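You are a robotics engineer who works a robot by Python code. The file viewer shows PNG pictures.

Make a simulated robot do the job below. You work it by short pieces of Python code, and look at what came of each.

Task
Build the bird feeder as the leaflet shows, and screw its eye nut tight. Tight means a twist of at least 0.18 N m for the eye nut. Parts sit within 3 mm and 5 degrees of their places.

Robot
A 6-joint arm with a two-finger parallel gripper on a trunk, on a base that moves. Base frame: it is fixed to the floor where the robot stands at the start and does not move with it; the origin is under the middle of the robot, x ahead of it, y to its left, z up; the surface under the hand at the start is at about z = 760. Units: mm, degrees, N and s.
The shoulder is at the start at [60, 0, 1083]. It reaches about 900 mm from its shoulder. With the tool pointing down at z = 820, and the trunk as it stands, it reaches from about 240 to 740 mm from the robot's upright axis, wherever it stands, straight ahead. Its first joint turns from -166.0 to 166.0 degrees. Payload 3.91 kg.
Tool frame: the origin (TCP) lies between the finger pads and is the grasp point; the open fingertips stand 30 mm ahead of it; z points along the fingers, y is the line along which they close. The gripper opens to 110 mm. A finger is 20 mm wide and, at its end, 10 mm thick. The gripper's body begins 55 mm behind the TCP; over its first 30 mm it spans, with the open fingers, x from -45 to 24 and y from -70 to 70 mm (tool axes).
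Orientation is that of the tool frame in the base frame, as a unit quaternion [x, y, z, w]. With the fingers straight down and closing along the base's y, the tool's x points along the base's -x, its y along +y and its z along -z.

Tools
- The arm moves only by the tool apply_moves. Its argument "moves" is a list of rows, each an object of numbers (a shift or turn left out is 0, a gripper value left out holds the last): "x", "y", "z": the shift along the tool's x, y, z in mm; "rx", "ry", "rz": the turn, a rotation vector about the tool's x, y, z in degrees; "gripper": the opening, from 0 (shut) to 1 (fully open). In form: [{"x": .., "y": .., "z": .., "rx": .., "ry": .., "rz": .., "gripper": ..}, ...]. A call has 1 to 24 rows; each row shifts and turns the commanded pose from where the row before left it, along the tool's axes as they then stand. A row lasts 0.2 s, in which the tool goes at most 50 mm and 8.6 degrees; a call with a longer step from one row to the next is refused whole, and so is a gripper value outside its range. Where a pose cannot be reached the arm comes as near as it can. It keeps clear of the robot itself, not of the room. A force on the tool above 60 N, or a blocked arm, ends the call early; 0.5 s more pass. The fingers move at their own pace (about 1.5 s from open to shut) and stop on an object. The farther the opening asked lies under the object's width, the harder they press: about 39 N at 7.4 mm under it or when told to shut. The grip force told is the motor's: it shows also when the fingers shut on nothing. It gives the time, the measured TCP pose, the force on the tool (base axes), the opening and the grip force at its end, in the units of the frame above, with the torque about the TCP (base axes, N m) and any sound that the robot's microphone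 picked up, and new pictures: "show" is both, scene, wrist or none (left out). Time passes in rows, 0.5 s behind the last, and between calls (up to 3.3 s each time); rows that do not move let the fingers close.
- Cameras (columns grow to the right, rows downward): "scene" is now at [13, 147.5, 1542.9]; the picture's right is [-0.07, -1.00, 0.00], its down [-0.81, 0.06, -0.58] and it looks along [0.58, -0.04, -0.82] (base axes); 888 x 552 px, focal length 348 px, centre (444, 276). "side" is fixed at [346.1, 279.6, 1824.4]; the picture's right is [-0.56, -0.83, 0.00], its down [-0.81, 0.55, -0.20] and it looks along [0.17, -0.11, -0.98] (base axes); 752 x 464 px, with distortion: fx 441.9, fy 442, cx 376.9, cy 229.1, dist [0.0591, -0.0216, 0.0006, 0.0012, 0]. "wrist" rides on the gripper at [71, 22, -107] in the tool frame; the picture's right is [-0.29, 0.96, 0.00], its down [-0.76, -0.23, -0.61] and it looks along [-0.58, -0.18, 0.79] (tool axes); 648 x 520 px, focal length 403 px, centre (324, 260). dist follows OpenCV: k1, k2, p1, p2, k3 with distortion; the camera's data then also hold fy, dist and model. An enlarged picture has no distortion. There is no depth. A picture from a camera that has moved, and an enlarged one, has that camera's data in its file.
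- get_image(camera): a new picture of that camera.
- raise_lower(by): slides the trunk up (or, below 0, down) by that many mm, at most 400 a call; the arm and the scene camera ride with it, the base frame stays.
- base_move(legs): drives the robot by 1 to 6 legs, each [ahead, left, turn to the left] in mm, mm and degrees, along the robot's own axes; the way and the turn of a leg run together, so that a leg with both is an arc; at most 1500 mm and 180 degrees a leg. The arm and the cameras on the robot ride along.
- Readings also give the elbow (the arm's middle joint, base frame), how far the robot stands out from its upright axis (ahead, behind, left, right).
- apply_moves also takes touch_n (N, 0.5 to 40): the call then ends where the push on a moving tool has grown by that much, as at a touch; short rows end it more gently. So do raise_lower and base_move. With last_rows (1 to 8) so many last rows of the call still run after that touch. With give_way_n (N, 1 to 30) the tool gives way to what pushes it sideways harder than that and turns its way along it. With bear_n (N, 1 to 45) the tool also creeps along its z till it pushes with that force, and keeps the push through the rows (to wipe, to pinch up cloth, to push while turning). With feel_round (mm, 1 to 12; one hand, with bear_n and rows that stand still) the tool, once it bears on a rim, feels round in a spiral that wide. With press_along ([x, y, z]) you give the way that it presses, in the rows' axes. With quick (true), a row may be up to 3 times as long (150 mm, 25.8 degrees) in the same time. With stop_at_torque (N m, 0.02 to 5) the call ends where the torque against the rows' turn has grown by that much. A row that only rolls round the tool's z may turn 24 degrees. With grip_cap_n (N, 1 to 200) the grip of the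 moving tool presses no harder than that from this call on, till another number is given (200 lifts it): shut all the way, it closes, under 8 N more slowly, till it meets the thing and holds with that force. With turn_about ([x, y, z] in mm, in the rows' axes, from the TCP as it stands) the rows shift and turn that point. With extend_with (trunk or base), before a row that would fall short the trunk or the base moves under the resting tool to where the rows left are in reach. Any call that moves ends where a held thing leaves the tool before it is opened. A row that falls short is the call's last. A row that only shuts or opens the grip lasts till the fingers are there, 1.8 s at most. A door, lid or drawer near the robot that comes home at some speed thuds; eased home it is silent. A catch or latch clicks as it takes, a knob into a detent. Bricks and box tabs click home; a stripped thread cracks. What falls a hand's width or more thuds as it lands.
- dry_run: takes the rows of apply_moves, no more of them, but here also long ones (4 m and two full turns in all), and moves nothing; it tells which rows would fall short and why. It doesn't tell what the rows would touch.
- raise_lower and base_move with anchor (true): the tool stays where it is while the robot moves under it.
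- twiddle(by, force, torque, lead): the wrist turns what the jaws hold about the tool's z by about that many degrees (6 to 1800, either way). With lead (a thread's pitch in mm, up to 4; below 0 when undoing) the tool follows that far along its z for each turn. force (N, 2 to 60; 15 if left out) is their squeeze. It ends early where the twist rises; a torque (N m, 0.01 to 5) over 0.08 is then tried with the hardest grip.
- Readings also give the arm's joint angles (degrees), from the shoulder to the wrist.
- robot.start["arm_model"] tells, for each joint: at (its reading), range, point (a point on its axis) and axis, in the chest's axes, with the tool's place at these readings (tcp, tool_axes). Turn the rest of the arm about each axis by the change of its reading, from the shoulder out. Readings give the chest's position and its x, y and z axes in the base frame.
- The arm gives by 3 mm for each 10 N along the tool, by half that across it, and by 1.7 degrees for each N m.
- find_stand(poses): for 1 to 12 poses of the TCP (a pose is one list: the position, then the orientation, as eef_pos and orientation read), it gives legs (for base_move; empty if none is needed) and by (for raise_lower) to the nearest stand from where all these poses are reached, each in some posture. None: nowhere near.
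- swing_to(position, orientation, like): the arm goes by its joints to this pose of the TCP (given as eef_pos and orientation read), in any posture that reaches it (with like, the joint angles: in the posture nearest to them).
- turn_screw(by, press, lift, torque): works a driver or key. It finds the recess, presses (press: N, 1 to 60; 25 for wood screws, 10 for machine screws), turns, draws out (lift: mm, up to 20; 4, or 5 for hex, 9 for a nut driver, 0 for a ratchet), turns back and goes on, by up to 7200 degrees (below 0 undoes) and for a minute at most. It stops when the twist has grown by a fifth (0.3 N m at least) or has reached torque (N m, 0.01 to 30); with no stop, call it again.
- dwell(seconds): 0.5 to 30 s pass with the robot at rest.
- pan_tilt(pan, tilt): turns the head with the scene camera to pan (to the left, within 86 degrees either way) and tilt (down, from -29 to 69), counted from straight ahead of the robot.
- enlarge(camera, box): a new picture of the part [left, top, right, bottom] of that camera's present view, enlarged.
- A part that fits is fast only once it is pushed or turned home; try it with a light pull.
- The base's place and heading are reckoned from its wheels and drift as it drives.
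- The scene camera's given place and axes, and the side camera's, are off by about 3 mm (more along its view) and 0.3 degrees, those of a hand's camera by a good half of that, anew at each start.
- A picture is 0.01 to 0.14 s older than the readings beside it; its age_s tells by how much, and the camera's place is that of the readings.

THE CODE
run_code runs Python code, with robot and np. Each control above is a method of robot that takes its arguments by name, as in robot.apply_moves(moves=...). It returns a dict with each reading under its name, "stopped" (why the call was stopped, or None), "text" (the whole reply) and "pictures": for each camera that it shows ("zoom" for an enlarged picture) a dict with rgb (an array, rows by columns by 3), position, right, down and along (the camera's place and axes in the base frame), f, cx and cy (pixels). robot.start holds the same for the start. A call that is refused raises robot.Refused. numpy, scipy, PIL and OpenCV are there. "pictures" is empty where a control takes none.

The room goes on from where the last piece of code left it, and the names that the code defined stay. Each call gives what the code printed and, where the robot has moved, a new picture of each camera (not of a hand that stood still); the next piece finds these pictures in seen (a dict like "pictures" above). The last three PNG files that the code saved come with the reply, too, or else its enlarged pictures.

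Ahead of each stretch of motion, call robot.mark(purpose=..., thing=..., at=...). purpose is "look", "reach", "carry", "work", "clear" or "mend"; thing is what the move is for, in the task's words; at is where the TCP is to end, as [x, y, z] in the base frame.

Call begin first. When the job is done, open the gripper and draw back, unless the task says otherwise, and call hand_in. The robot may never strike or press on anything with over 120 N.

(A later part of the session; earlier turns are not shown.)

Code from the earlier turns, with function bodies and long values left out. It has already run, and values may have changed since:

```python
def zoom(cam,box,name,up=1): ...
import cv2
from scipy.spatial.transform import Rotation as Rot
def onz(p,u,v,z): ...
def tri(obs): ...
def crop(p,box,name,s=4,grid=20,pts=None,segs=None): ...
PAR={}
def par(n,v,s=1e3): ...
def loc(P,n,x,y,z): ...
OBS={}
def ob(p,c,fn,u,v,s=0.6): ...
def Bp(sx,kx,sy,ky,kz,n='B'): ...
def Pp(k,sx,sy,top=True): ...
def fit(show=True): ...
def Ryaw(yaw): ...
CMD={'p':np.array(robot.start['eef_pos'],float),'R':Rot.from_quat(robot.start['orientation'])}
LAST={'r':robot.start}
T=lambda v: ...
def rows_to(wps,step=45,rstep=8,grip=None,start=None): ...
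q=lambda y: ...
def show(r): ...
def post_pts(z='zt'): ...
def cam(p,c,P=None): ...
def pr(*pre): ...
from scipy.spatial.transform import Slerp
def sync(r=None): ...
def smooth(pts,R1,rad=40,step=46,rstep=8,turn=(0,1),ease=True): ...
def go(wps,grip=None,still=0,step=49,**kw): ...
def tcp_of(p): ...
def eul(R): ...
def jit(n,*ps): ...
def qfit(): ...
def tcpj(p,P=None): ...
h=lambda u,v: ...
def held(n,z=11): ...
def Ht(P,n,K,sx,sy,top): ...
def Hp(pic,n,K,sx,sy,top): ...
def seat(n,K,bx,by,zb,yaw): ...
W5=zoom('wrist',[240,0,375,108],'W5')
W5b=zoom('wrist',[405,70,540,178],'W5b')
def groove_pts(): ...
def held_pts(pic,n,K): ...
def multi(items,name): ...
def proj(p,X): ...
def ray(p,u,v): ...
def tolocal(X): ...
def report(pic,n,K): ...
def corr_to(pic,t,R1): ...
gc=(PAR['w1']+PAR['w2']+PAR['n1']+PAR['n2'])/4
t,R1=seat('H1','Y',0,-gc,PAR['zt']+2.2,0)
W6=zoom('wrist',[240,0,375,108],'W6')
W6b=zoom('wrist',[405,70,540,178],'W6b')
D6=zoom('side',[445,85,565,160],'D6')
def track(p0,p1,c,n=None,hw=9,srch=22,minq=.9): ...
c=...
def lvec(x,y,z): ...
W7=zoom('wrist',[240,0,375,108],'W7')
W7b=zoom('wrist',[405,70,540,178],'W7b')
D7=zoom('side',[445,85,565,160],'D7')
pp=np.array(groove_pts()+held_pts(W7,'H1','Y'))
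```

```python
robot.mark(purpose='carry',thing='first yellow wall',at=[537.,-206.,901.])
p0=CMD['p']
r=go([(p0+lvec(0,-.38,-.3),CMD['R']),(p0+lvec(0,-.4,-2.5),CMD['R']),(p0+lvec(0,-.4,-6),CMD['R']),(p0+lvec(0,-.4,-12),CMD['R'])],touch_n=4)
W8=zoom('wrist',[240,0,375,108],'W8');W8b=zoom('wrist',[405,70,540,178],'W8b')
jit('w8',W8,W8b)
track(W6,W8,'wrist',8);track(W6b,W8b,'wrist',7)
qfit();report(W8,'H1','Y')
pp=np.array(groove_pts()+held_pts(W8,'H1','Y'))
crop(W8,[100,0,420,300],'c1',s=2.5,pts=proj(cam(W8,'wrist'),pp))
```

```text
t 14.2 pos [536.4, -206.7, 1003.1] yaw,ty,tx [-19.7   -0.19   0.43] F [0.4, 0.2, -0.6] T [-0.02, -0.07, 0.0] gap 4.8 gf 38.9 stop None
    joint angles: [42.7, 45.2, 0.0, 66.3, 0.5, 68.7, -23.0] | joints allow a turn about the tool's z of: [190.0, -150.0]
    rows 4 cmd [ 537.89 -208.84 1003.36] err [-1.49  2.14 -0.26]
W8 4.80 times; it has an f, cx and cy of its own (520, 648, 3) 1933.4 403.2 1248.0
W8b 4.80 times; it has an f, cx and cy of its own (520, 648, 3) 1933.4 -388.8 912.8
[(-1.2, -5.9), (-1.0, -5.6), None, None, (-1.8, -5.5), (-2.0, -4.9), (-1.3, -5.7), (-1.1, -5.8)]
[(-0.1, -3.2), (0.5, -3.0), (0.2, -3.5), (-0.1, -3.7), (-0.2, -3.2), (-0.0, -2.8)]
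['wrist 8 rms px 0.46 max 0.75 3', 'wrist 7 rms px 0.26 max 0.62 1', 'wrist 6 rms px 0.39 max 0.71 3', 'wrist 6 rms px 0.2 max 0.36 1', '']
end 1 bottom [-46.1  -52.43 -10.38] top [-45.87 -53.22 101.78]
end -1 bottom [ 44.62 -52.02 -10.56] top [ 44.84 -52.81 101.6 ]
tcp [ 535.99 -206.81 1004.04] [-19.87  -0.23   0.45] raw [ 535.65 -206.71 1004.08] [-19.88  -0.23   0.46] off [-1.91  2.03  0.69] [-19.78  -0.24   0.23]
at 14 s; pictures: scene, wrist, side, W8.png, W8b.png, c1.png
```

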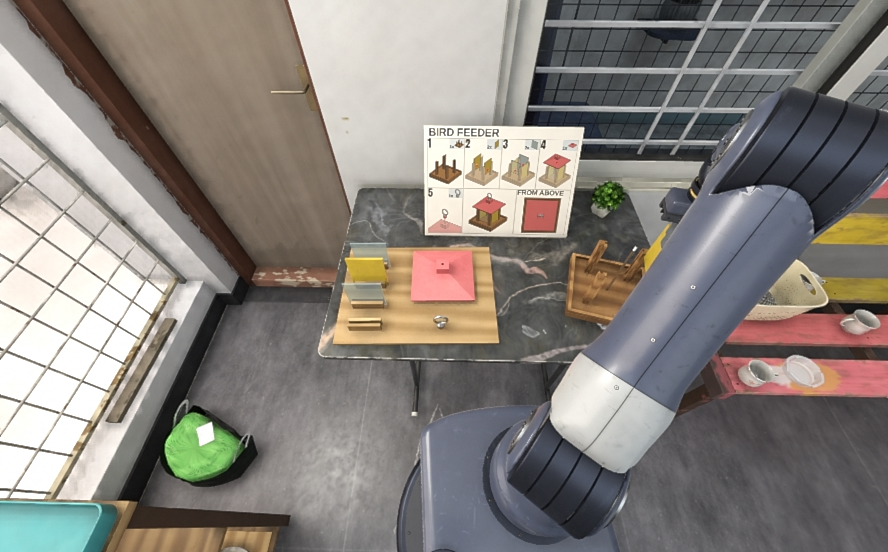

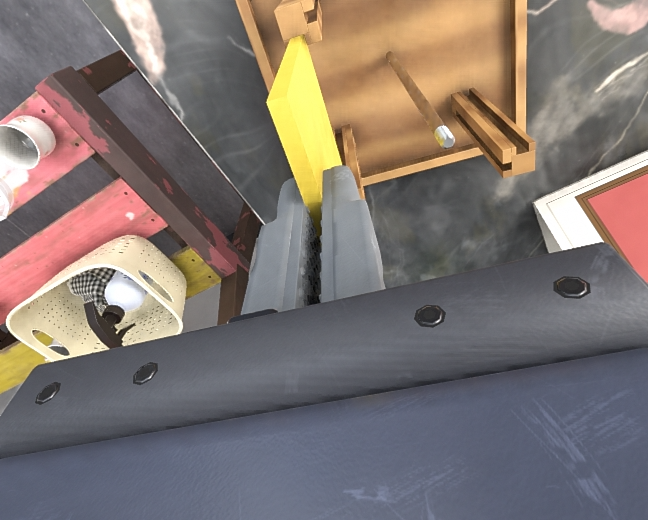

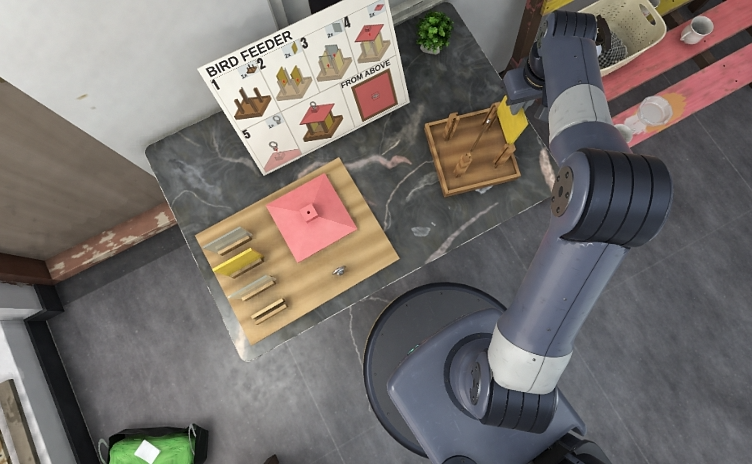

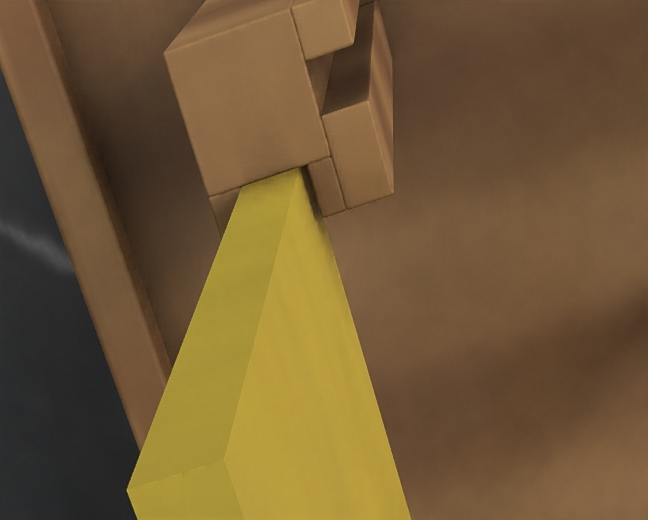

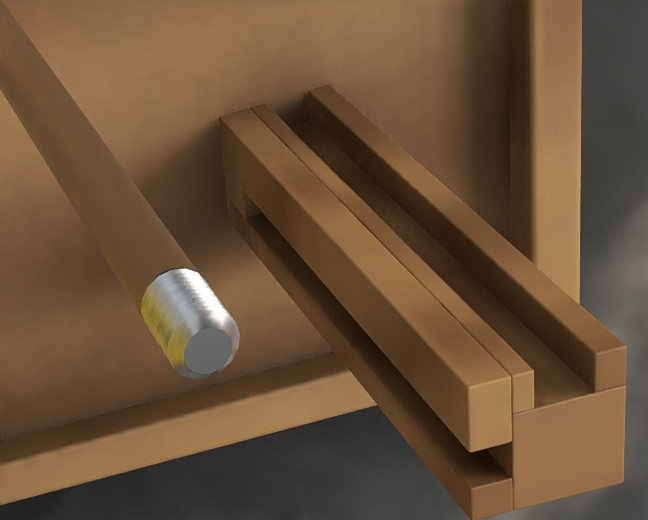

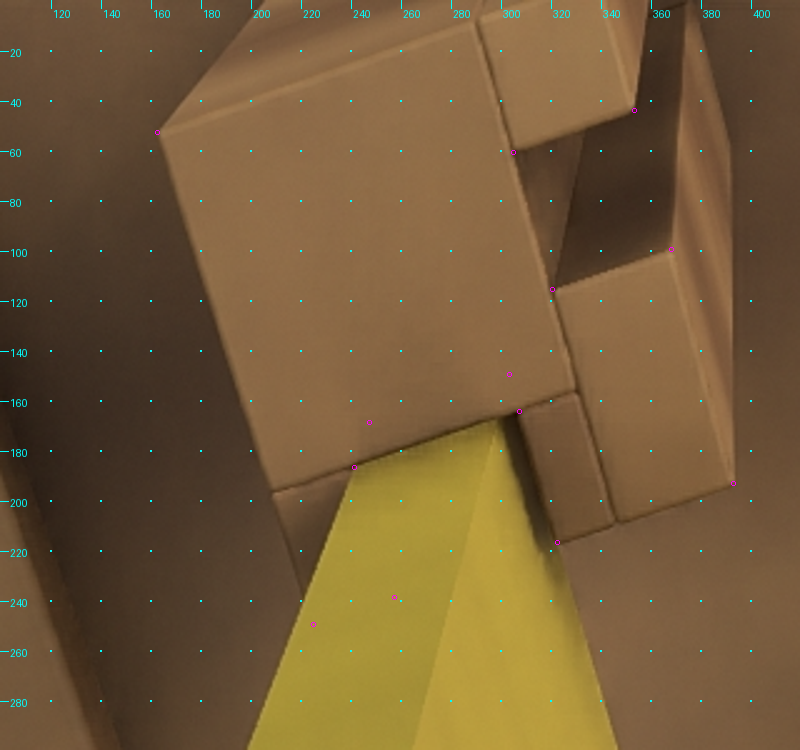

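```python
t,R1=seat('H1','Y',0,-gc,PAR['zf'],0)
cp,cR=corr_to(W8,t,R1)
cR=Slerp([0,1],Rot.concatenate([CMD['R'],cR]))(.6)
print(t,cp,eul(cR))
r=go([(cp+[0,0,75],cR),(cp+[0,0,4],cR),(cp+[0,0,1],cR),(cp+[0,0,-1.5],cR)],touch_n=8,step=25)
W9=zoom('wrist',[200,0,648,300],'W9',up=2)
D9=zoom('side',[420,85,560,205],'D9',up=2)
```

```text
[ 536.82 -205.96  900.04] [ 538.73 -207.99  899.36] [-19.93  -0.23  -0.03]
t 19.2 pos [538.6, -207.2, 902.6] yaw,ty,tx [-19.92  -0.25   0.07] F [-2.5, -1.6, 1.0] T [-0.15, -0.03, -0.09] gap 4.9 gf 39.0 stop stopped in row 7: the force on the tool changed by as much as was asked; the commanded pose now lies on the row's line, as far along as the tool got
    joint angles: [42.3, 54.0, 0.0, 70.0, 0.2, 55.9, -22.4] | joints allow a turn about the tool's z of: [190.0, -150.0] | stopped in row 7: the force on the tool changed by as much as was asked; the commanded pose now lies on the row's line, as far along as the tool got
    rows 7 cmd [ 538.73 -207.99  897.86] err [-0.13  0.79  4.74]
W9 1.45 times; it has an f, cx and cy of its own (520, 648, 3) 582.6 179.4 376.1
D9 3.84 times; it has an f, cx and cy of its own (459, 752, 3) 1698.9 -54.6 550.4
at 19 s; pictures: scene, wrist, side, W9.png, D9.png
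```

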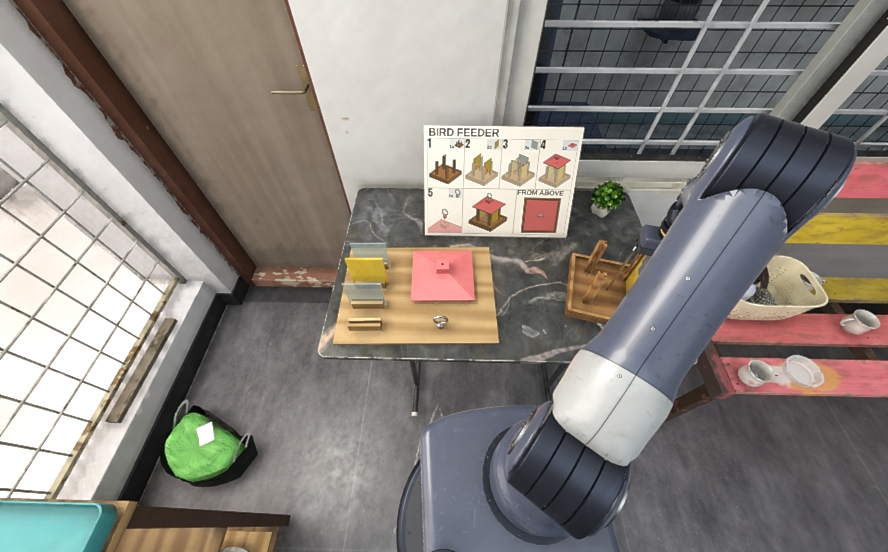

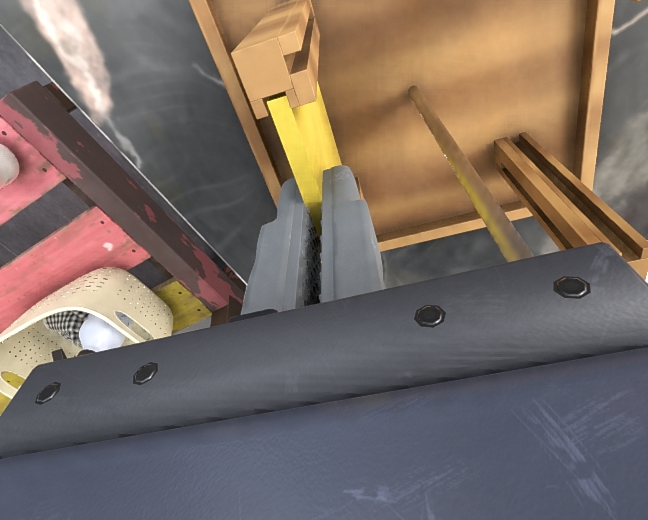

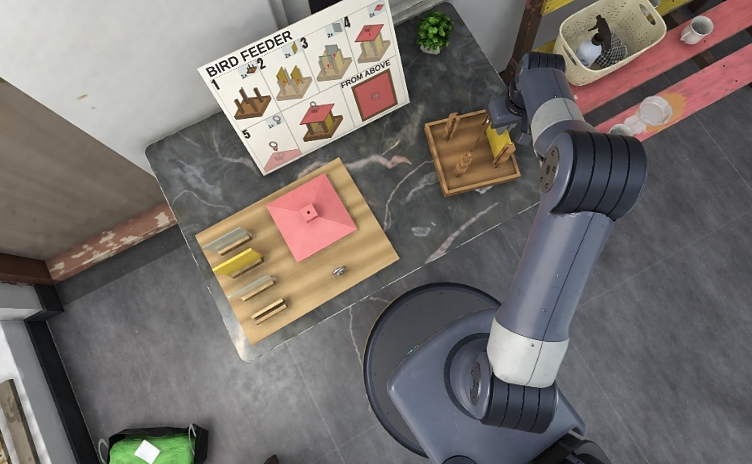

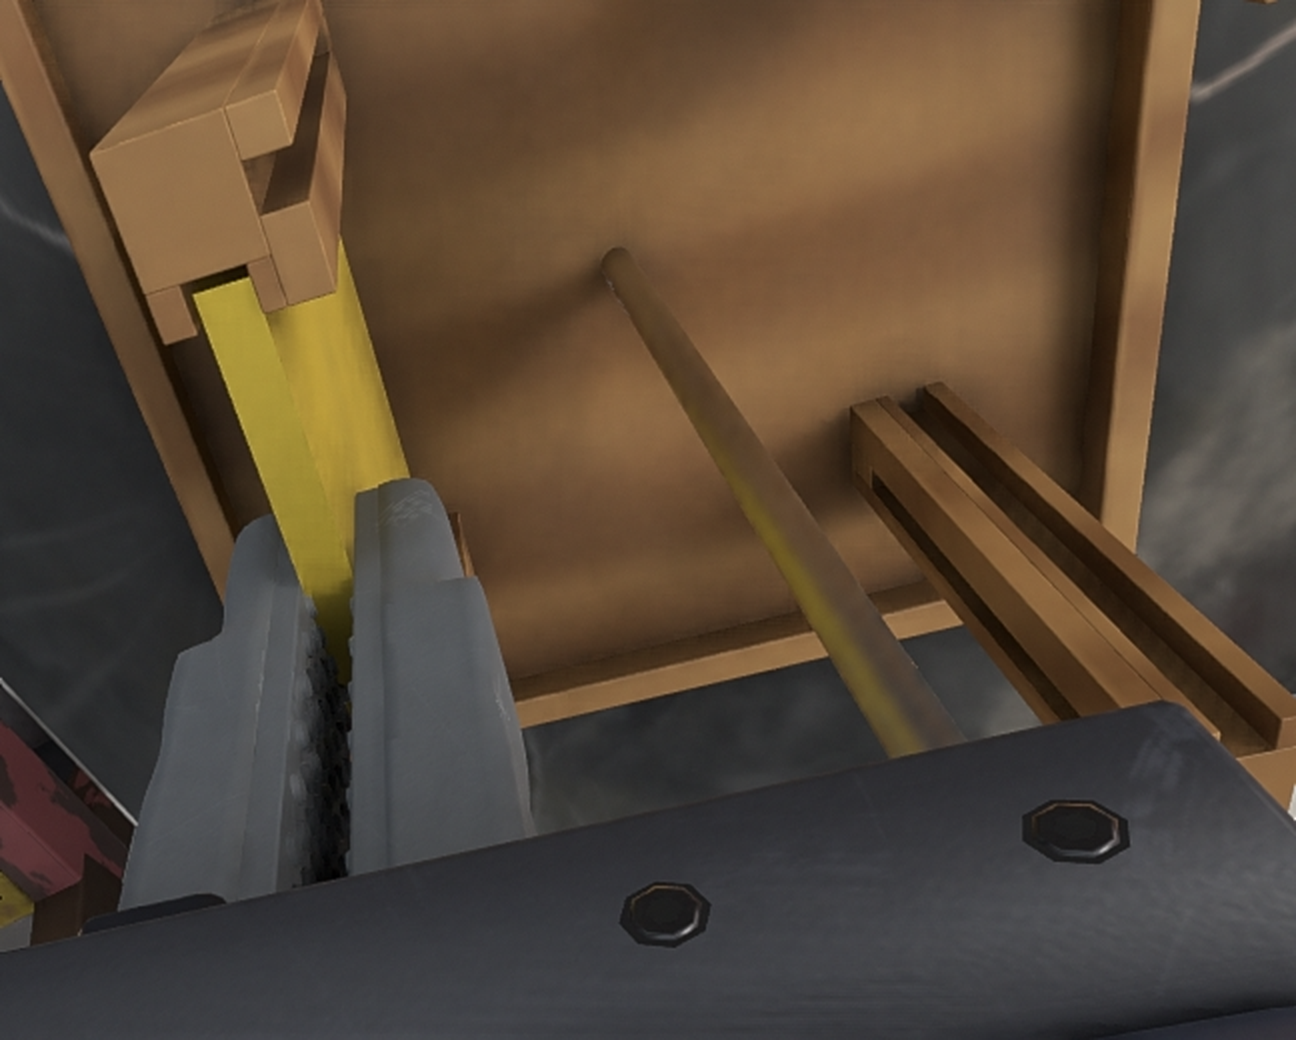

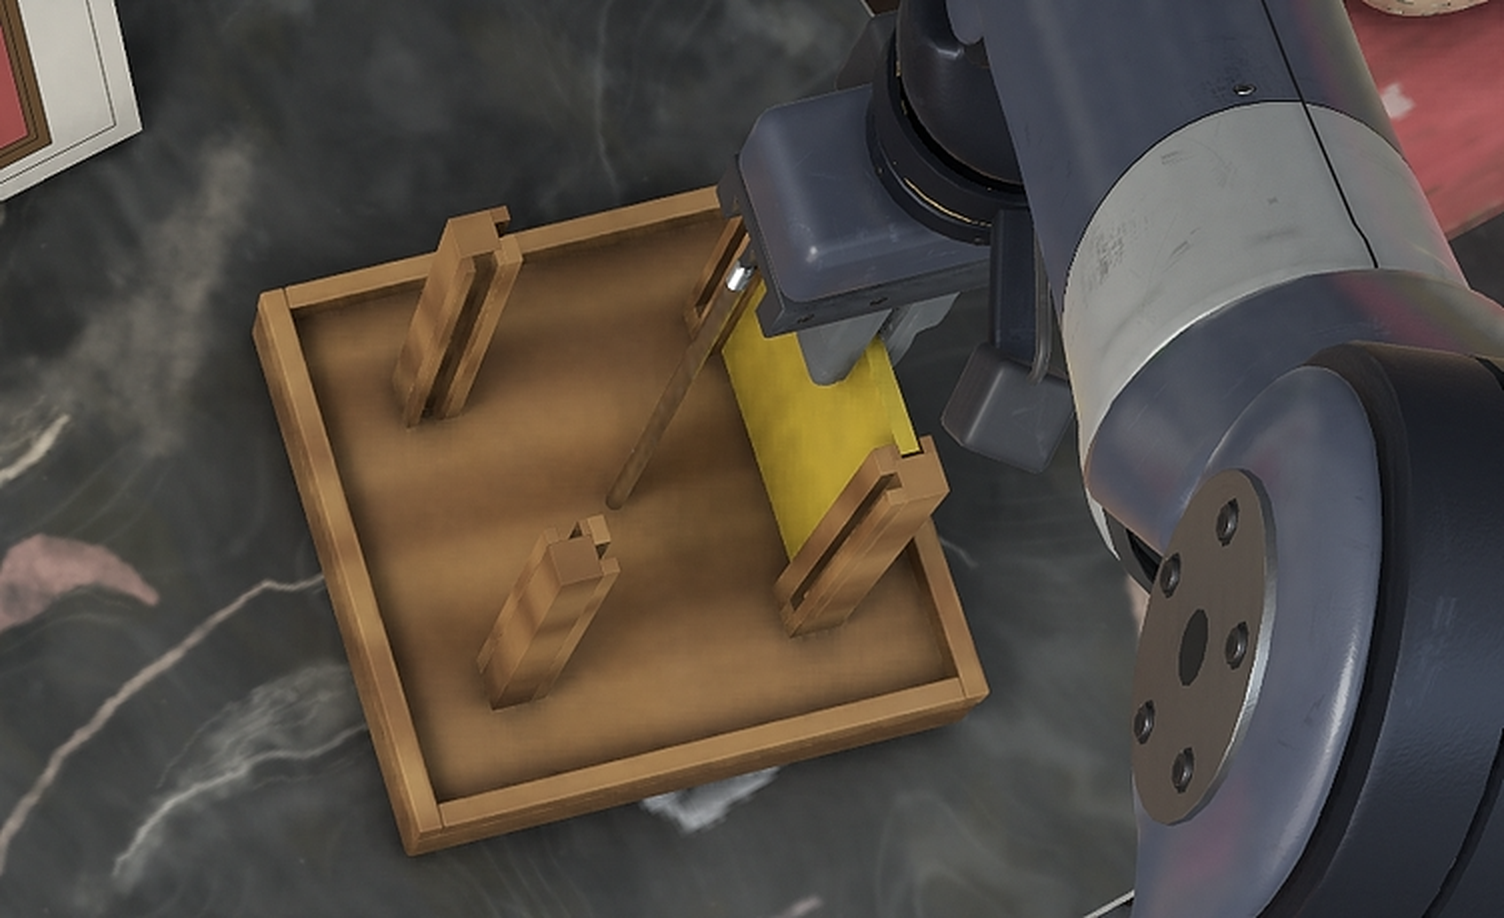

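```python
def sync2(pic):
    a,b=tcp_of(pic);r=LAST['r']
    CMD['p']=(a+np.array(r['eef_pos']))/2;CMD['R']=Slerp([0,1],Rot.concatenate([b,Rot.from_quat(r['orientation'])]))(.35)
    print('sync',CMD['p'],eul(CMD['R']))
sync2(W9)
p0=CMD['p'].copy()
robot.mark(purpose='clear',thing='first yellow wall',at=[float(p0[0]),float(p0[1]),1000.])
show(robot.apply_moves(moves=[dict(gripper=24/110)]))
tgt=np.array([PAR['Y2x'],PAR['Y2y'],PAR['Yz']+30+12])
robot.mark(purpose='reach',thing='second yellow wall',at=[float(tgt[0]),float(tgt[1]),891.])
wp=smooth([p0+[0,0,125],tgt+[0,-15,50],tgt],Ryaw(-94),rad=[35,45],turn=(.15,.92))
print([w[0].round(0).tolist() for w in wp])
r=go(wp,still=1)
W10=zoom('wrist',[130,0,530,320],'W10');jit('w10',W10)
pp=[Pp(k,*c)(PAR) for k in ('C1','Y2','C2') for c in [(1,1),(-1,1),(-1,-1),(1,-1),(1,1,False),(-1,1,False)]]
crop(W10,[0,0,648,520],'c1',s=2.2,pts=proj(cam(W10,'wrist'),np.array(pp)))
S10=zoom('scene',[535,232,690,336],'S10');jit('s10',S10)
D10=zoom('side',[425,95,535,178],'D10')
crop(S10,[180,30,690,540],'c2',s=2,pts=proj(cam(S10,'scene'),np.array(groove_pts())))
crop(D10,[120,10,660,420],'c3',s=2.2,pts=proj(cam(D10,'side'),np.array(groove_pts())))
crop(W10,[0,0,648,520],'c1',s=2.2,pts=proj(cam(W10,'wrist'),np.array(pp)))
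```

```text
sync [ 537.22 -206.7   902.44] [-20.07  -0.27   0.12]
t 19.9 pos [539.3, -205.7, 902.2] yaw,ty,tx [-19.92  -0.13   0.09] F [-0.1, -0.4, 0.5] T [-0.02, -0.03, 0.01] gap 23.9 gf 0.1 stop None
    mean force: [-0.66, -0.34, 0.19] | joint angles: [42.3, 54.1, 0.0, 70.0, 0.2, 55.9, -22.4] | joints allow a turn about the tool's z of: [190.0, -150.0]
[[537.0, -207.0, 926.0], [537.0, -207.0, 970.0], [538.0, -202.0, 1013.0], [543.0, -163.0, 1024.0], [549.0, -120.0, 1020.0], [555.0, -77.0, 1016.0], [561.0, -34.0, 1013.0], [567.0, 9.0, 1009.0], [573.0, 52.0, 1005.0], [579.0, 95.0, 1002.0], [585.0, 138.0, 998.0], [590.0, 181.0, 994.0], [596.0, 224.0, 990.0], [602.0, 267.0, 987.0], [608.0, 310.0, 983.0], [614.0, 353.0, 979.0], [620.0, 396.0, 976.0], [625.0, 435.0, 961.0], [626.0, 453.0, 936.0], [626.0, 457.0, 922.0]]
t 25.0 pos [624.3, 457.0, 921.3] yaw,ty,tx [-93.73   0.09  -0.24] F [-0.2, 0.4, 0.2] T [0.0, -0.03, 0.02] gap 23.9 gf 0.0 stop None
    joint angles: [-31.7, 56.5, 0.0, 61.1, -0.2, 62.6, 125.6] | joints allow a turn about the tool's z of: [40.0, -290.0]
    rows 21 cmd [626.39 457.3  921.66] err [-2.09 -0.3  -0.36]
W10 1.62 times; it has an f, cx and cy of its own (520, 648, 3) 652.5 314.3 421.2
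S10 5.31 times; it has an f, cx and cy of its own (552, 888, 3) 1849.1 -450.3 233.5
D10 5.55 times; it has an f, cx and cy of its own (459, 752, 3) 2452.4 -191.6 740.0
at 25 s; pictures: scene, wrist, side, c2.png, c3.png, c1.png
```

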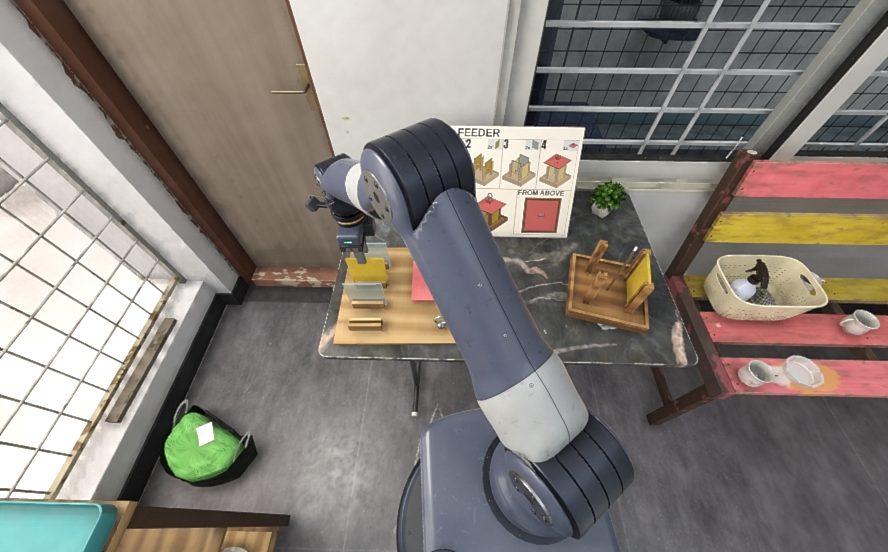

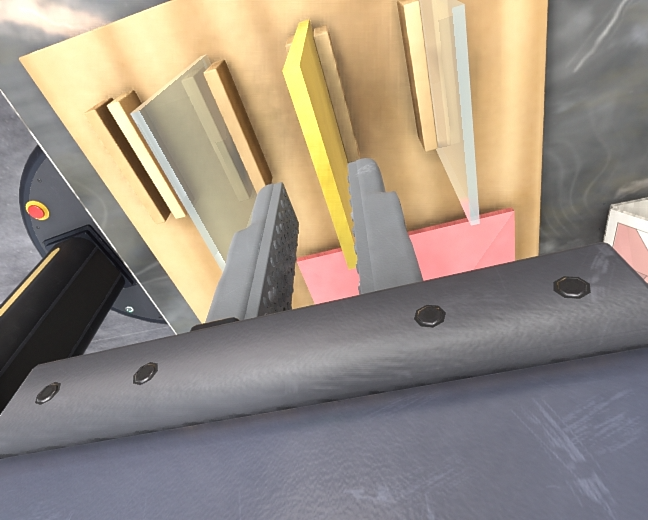

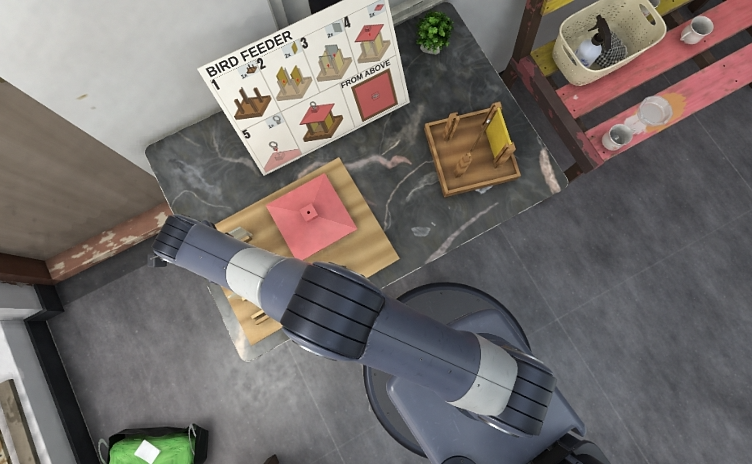

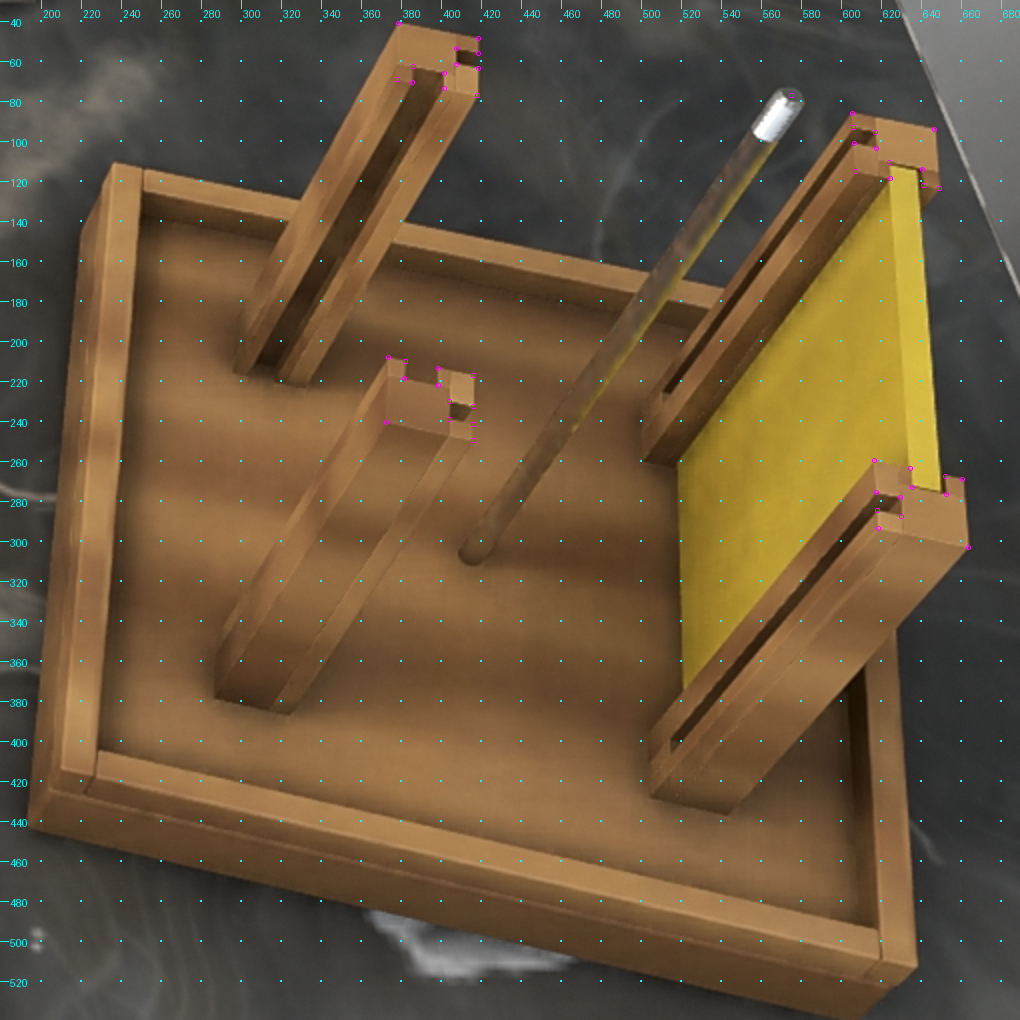

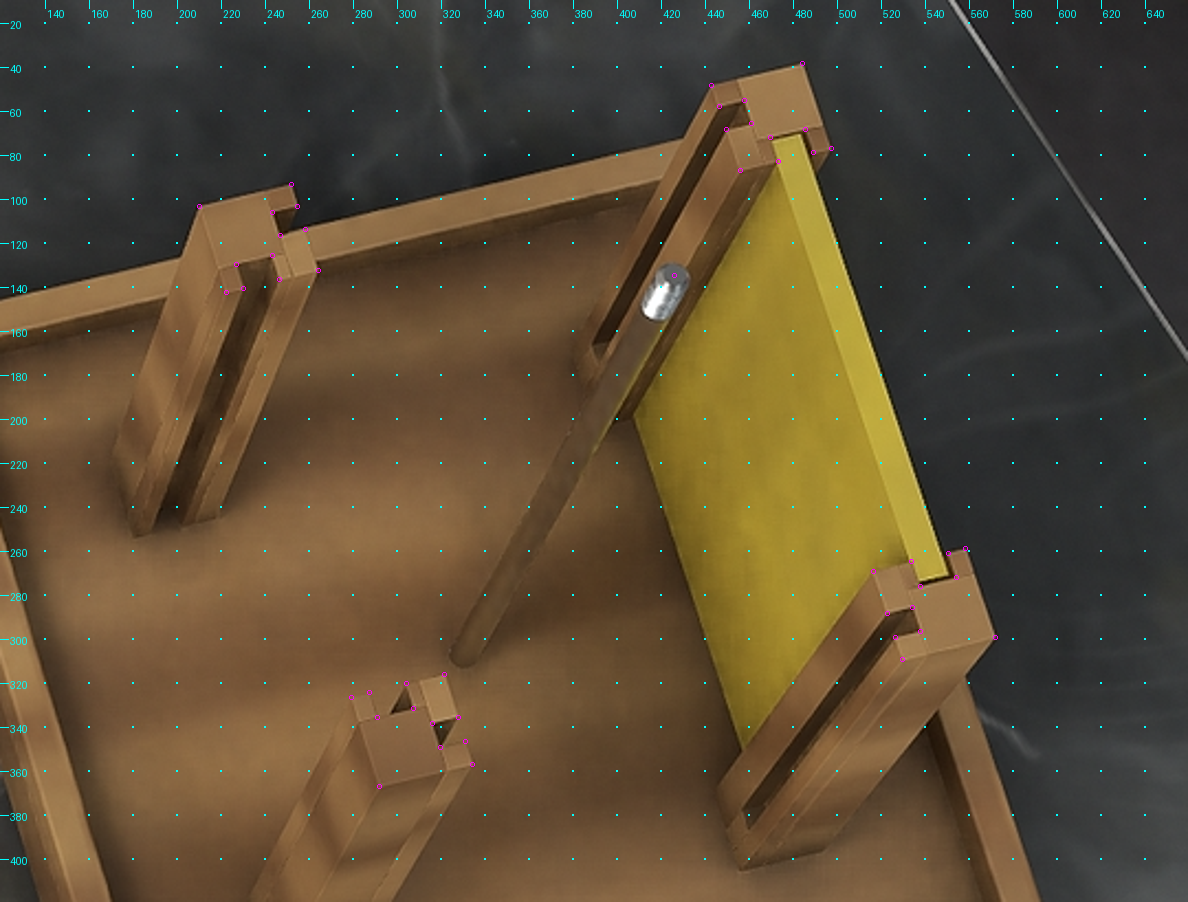

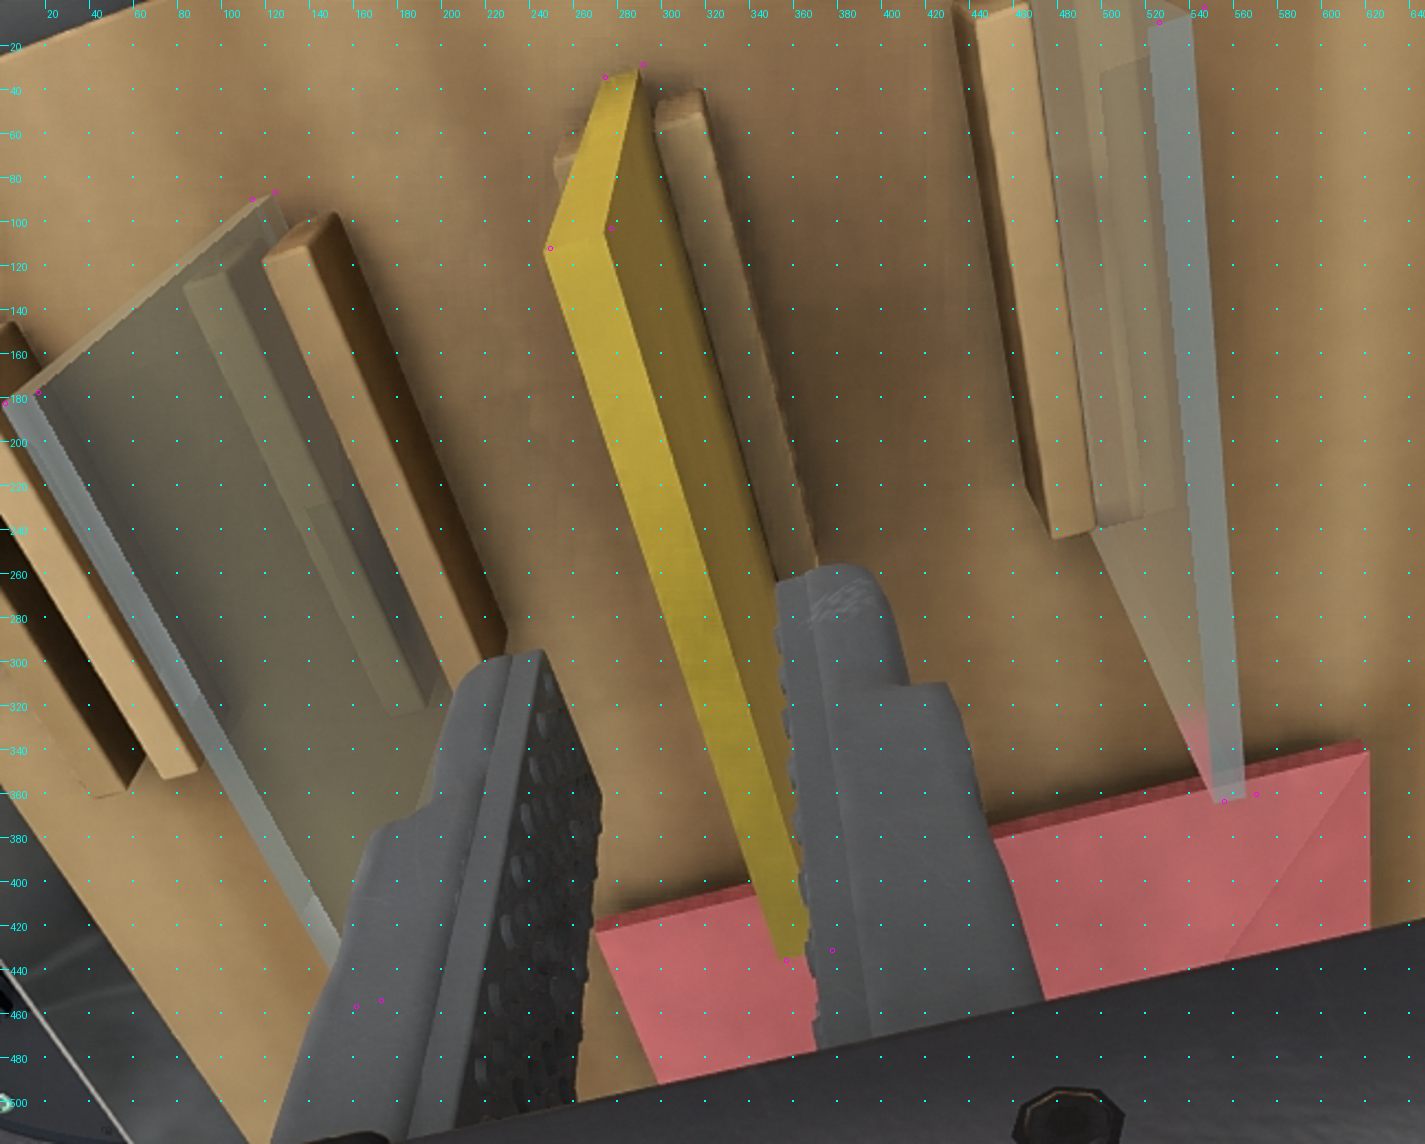

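```python
for k,c,u in [('Y2',(-1,1),(246.3,114)),('Y2',(1,1),(274,105)),('Y2',(-1,-1),(353.8,436)),('Y2',(1,1,False),(290,30.3)),('C1',(1,1),(14.5,178.8)),('C1',(1,1,False),(123.3,88)),
   ('C2',(-1,1),(521.5,11.5)),('C2',(1,1),(541,5)),('C2',(-1,-1),(551.3,364.7)),('C2',(1,-1),(566,361.3))]: ob(W10,'wrist',Pp(k,*c),*u)
ob(W10,'wrist',Bp(-1,'rw',1,'rw','ze',n='R'),270,423.5);ob(W10,'wrist',Bp(1,'rw',1,'rw','ze',n='R'),622,341)
qfit();a,b=tcpj(W10);print(a,eul(b),a-CMD['p'])
g=np.array([PAR['Y2x'],PAR['Y2y'],PAR['Yz']+10.6]);print(g)
def grasp(pic,g,R1,pre=16):
    cp,cR=corr_to(pic,g,R1)
    cR=Slerp([0,1],Rot.concatenate([R1,cR]))(.5)
    rows,p,R=rows_to([(cp,cR,pre/110)],step=17)
    rows+=[dict(gripper=0.),dict(x=0.)]
    r=robot.apply_moves(moves=rows);CMD['p'],CMD['R']=p,R;show(r);print(p)
robot.mark(purpose='reach',thing='second yellow wall',at=[float(v) for v in g])
grasp(W10,g,Ryaw(-90+PAR['Y2a']))
W11=zoom('wrist',[240,0,375,108],'W11');W11b=zoom('wrist',[270,0,620,280],'W11b');jit('w11',W11,W11b)
held('H2',10.6)
pp=np.array([Pp(k,*c)(PAR) for k in ('C2',) for c in [(1,1),(-1,1),(-1,-1),(1,-1)]]+held_pts(W11,'H2','Y'))
crop(W11,[80,60,420,520],'c1',s=2.5,pts=proj(cam(W11,'wrist'),pp))
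crop(W11b,[300,0,648,520],'c2',s=2.5,pts=proj(cam(W11b,'wrist'),pp))
```

```text
['wrist 7 rms px 0.26 max 0.62 1', 'wrist 6 rms px 0.38 max 0.71 3', 'wrist 6 rms px 0.19 max 0.35 1', 'wrist 12 rms px 0.24 max 0.44 8', '']
[623.97 458.14 920.85] [-93.86  -0.02  -0.35] [-2.41  0.84 -0.81]
[626.17 457.35 890.1 ]
t 26.5 pos [625.7, 456.6, 888.9] yaw,ty,tx [-93.65  -0.16  -0.01] F [0.9, 0.1, -0.1] T [-0.01, -0.01, -0.02] gap 4.8 gf 38.3 stop None
    mean force: [0.51, -0.26, 0.01] | joint angles: [-31.5, 59.4, 0.0, 61.4, -0.2, 58.9, 125.4] | joints allow a turn about the tool's z of: [40.0, -290.0]
[628.59 456.51 890.91]
W11 4.80 times; it has an f, cx and cy of its own (520, 648, 3) 1933.4 403.2 1248.0
W11b 1.85 times; it has an f, cx and cy of its own (520, 648, 3) 745.7 100.0 481.4
at 27 s; pictures: scene, wrist, side, W11b.png, c1.png, c2.png
```

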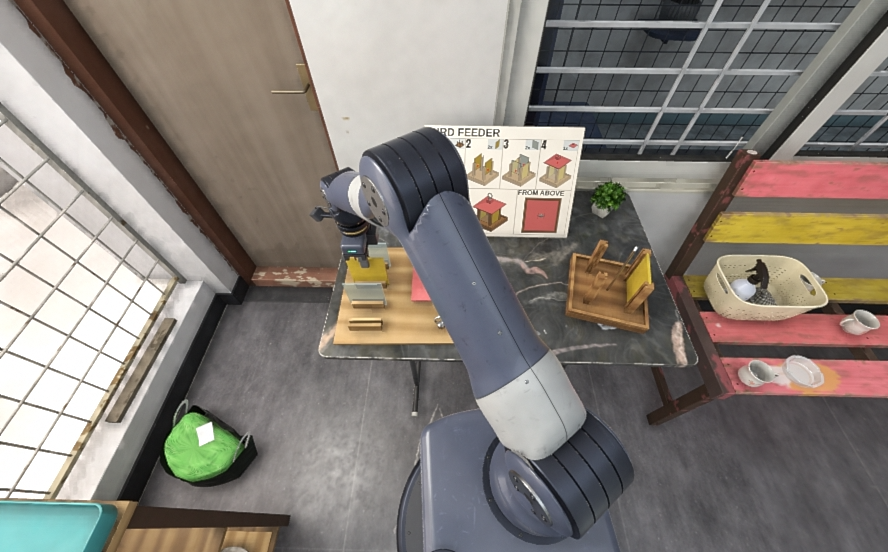

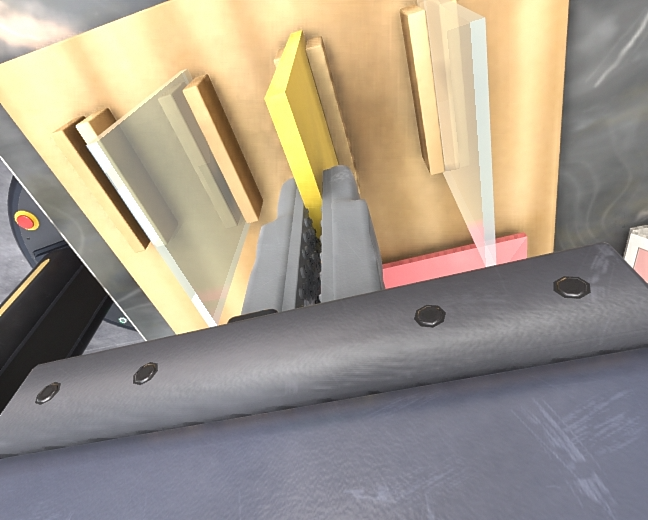

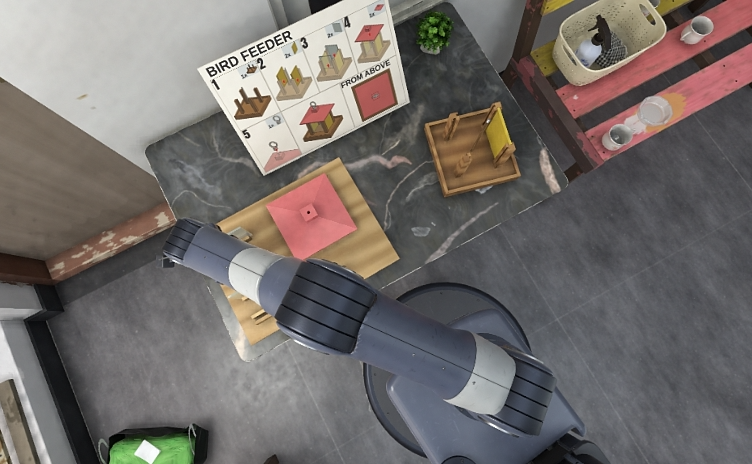

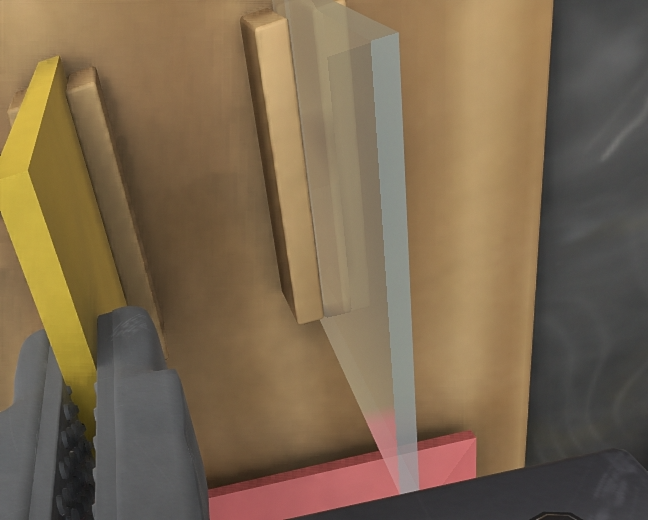

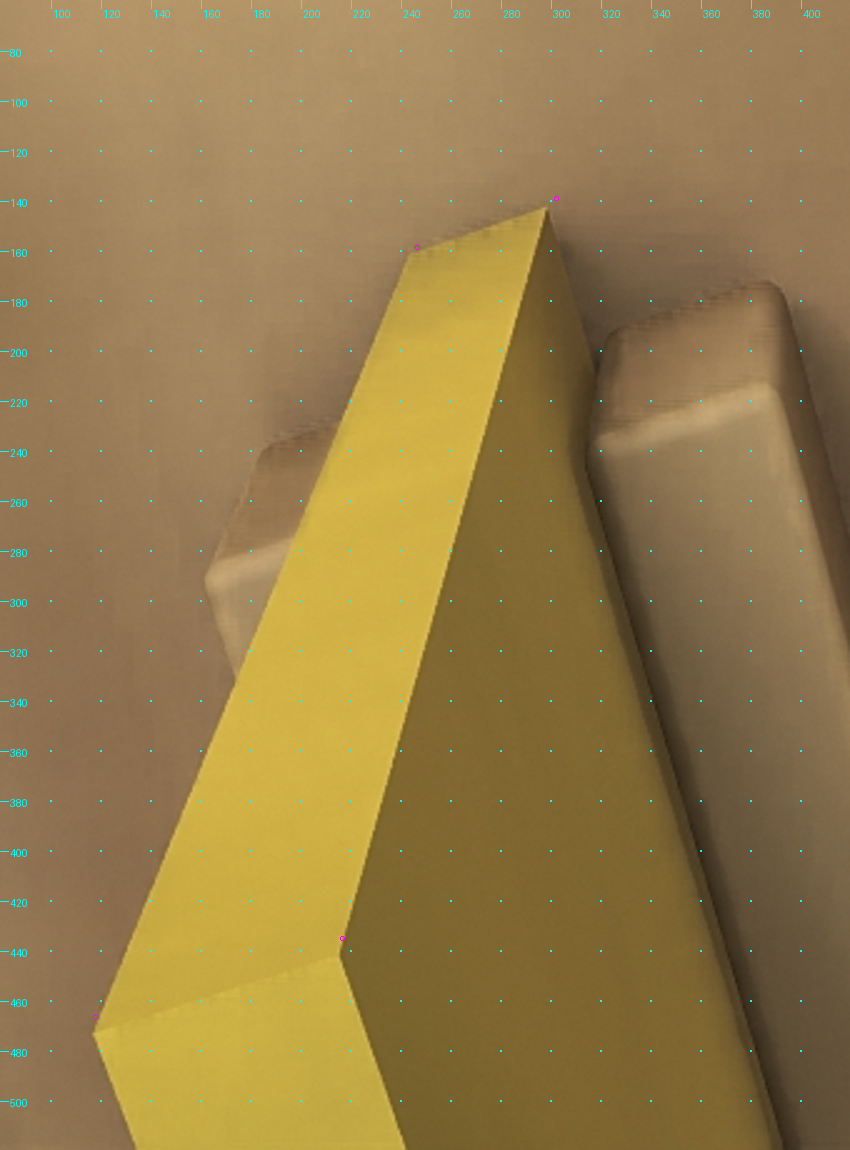

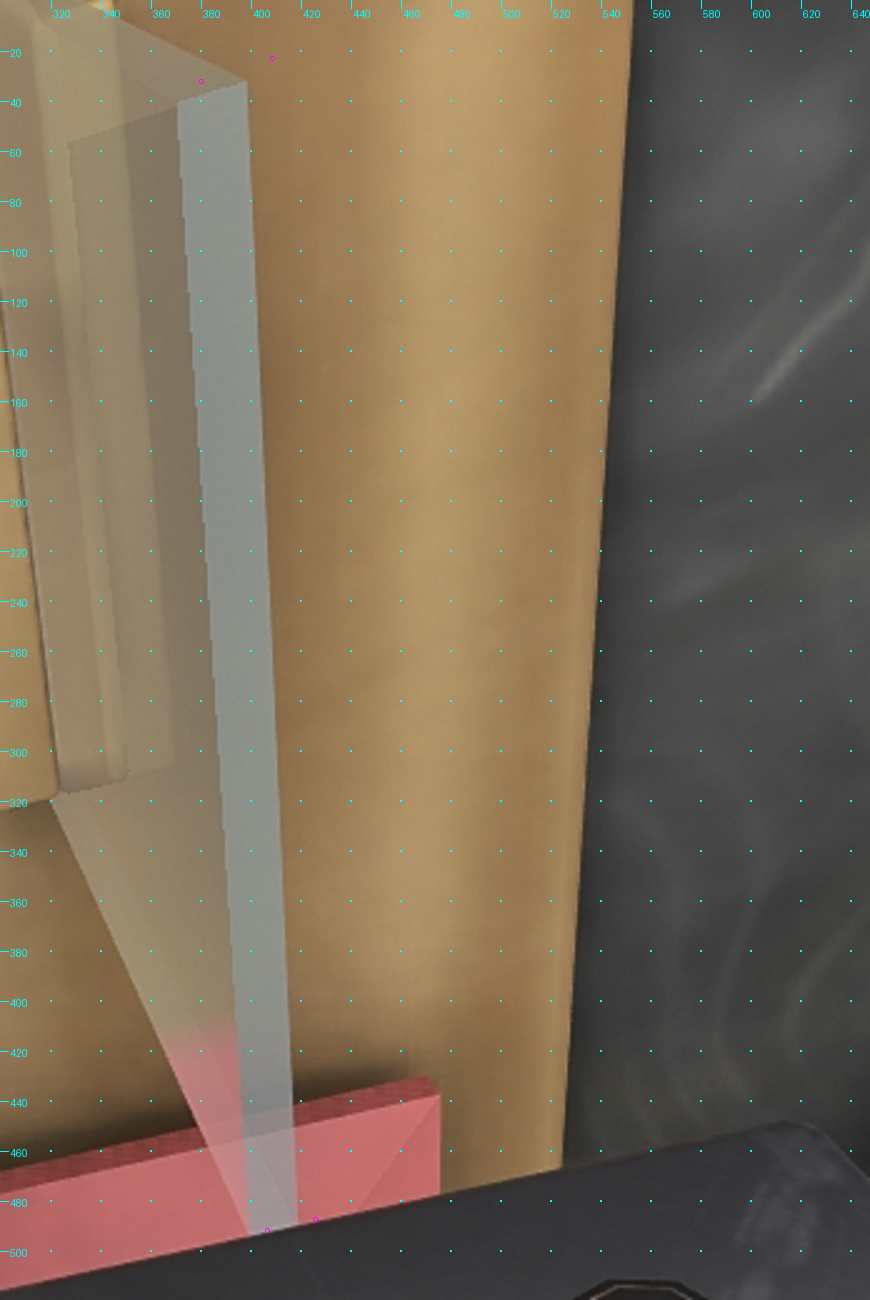

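```python
ob(W11b,'wrist',Pp('C2',-1,1),370.5,40.5);ob(W11b,'wrist',Pp('C2',1,1),398.3,31.3);ob(W11b,'wrist',Bp(1,'rw',1,'rw','ze',n='R'),475.7,437)
for c,u in [((1,-1,1),(116.5,473)),((1,1,1),(215.3,441.5)),((1,-1,0),(242.8,161.3)),((1,1,0),(298.5,141.8))]: ob(W11,'wrist',Hp(W11,'H2','Y',*c),*u,.9)
qfit();a,b=tcpj(W11);par('H2z',a[2]-PAR['Yz'],.5);qfit();pr('H2');print(a,eul(b),a-CMD['p'],eul(CMD['R']))
gc=(PAR['w1']+PAR['w2']+PAR['n1']+PAR['n2'])/4
t,R1=seat('H2','Y',0,gc,PAR['zt']+4.5,0);print(t,eul(R1))
OFF=np.array([-1.2,0,0])
robot.mark(purpose='carry',thing='second yellow wall',at=[float(t[0]),float(t[1]),901.])
p0=CMD['p']
wp=smooth([p0+[0,0,115],t-OFF+[0,25,50],t-OFF],R1,rad=[70,40],turn=(.17,.88))
print(len(wp),[w[0].round(0).tolist() for w in wp])
r=go(wp,still=1)
W12=zoom('wrist',[240,0,375,108],'W12');W12b=zoom('wrist',[60,90,260,250],'W12b');jit('w12',W12,W12b)
D12=zoom('side',[405,100,525,175],'D12');S12=zoom('scene',[535,205,683,297],'S12');jit('s12',S12)
pp=np.array(groove_pts()+held_pts(W12,'H2','Y'))
crop(W12,[100,0,420,520],'c1',s=2.5,pts=proj(cam(W12,'wrist'),pp))
crop(W12b,[0,0,648,520],'c2',s=2,pts=proj(cam(W12b,'wrist'),pp))
crop(D12,[220,0,550,459],'c4',s=3,pts=proj(cam(D12,'side'),pp))
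crop(S12,[330,60,560,480],'c5',s=3,pts=proj(cam(S12,'scene'),pp))
multi(['c4','c5'],'c3');multi(['c1'],'c1');multi(['c2'],'c2')
```

```text
['wrist 6 rms px 0.19 max 0.35 1', 'wrist 12 rms px 0.25 max 0.49 8', 'wrist 3 rms px 0.13 max 0.2 1', 'wrist 4 rms px 0.11 max 0.17 3', '']
['wrist 6 rms px 0.19 max 0.35 1', 'wrist 12 rms px 0.25 max 0.49 8', 'wrist 3 rms px 0.13 max 0.2 1', 'wrist 4 rms px 0.14 max 0.23 0', '']
H2x -0.09; H2y -0.03; H2z 10.00; H2rx 0.12; H2ry 0.07; H2rz -0.02
[626.06 457.27 889.53] [-93.86  -0.34  -0.09] [-2.53  0.76 -1.39] [-94.09   0.01   0.18]
[ 573.53 -108.39 1018.85] [-20.1   -0.11   0.09]
17 [[629.0, 457.0, 915.0], [628.0, 454.0, 959.0], [626.0, 433.0, 996.0], [622.0, 393.0, 1013.0], [618.0, 350.0, 1018.0], [614.0, 307.0, 1023.0], [609.0, 263.0, 1028.0], [605.0, 220.0, 1033.0], [601.0, 177.0, 1039.0], [596.0, 133.0, 1044.0], [592.0, 90.0, 1049.0], [588.0, 46.0, 1054.0], [583.0, 3.0, 1059.0], [579.0, -40.0, 1064.0], [575.0, -82.0, 1056.0], [575.0, -102.0, 1033.0], [575.0, -108.0, 1019.0]]
t 31.2 pos [575.0, -106.9, 1018.5] yaw,ty,tx [-19.81  -0.13   0.09] F [0.5, 0.4, -0.4] T [0.0, 0.02, 0.02] gap 4.7 gf 38.9 stop None
    joint angles: [31.3, 40.0, 0.0, 72.7, 0.2, 67.1, -11.3] | joints allow a turn about the tool's z of: [180.0, -160.0]
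    rows 18 cmd [ 574.73 -108.39 1018.85] err [ 0.27  1.49 -0.35]
W12 4.80 times; it has an f, cx and cy of its own (520, 648, 3) 1933.4 403.2 1248.0
W12b 3.24 times; it has an f, cx and cy of its own (520, 648, 3) 1305.0 855.4 551.6
D12 6.14 times; it has an f, cx and cy of its own (459, 752, 3) 2714.3 -160.9 788.9
S12 6.00 times; it has an f, cx and cy of its own (552, 888, 3) 2090.2 -546.0 426.0
at 31 s; pictures: scene, wrist, side, c3.png, c1.png, c2.png
```

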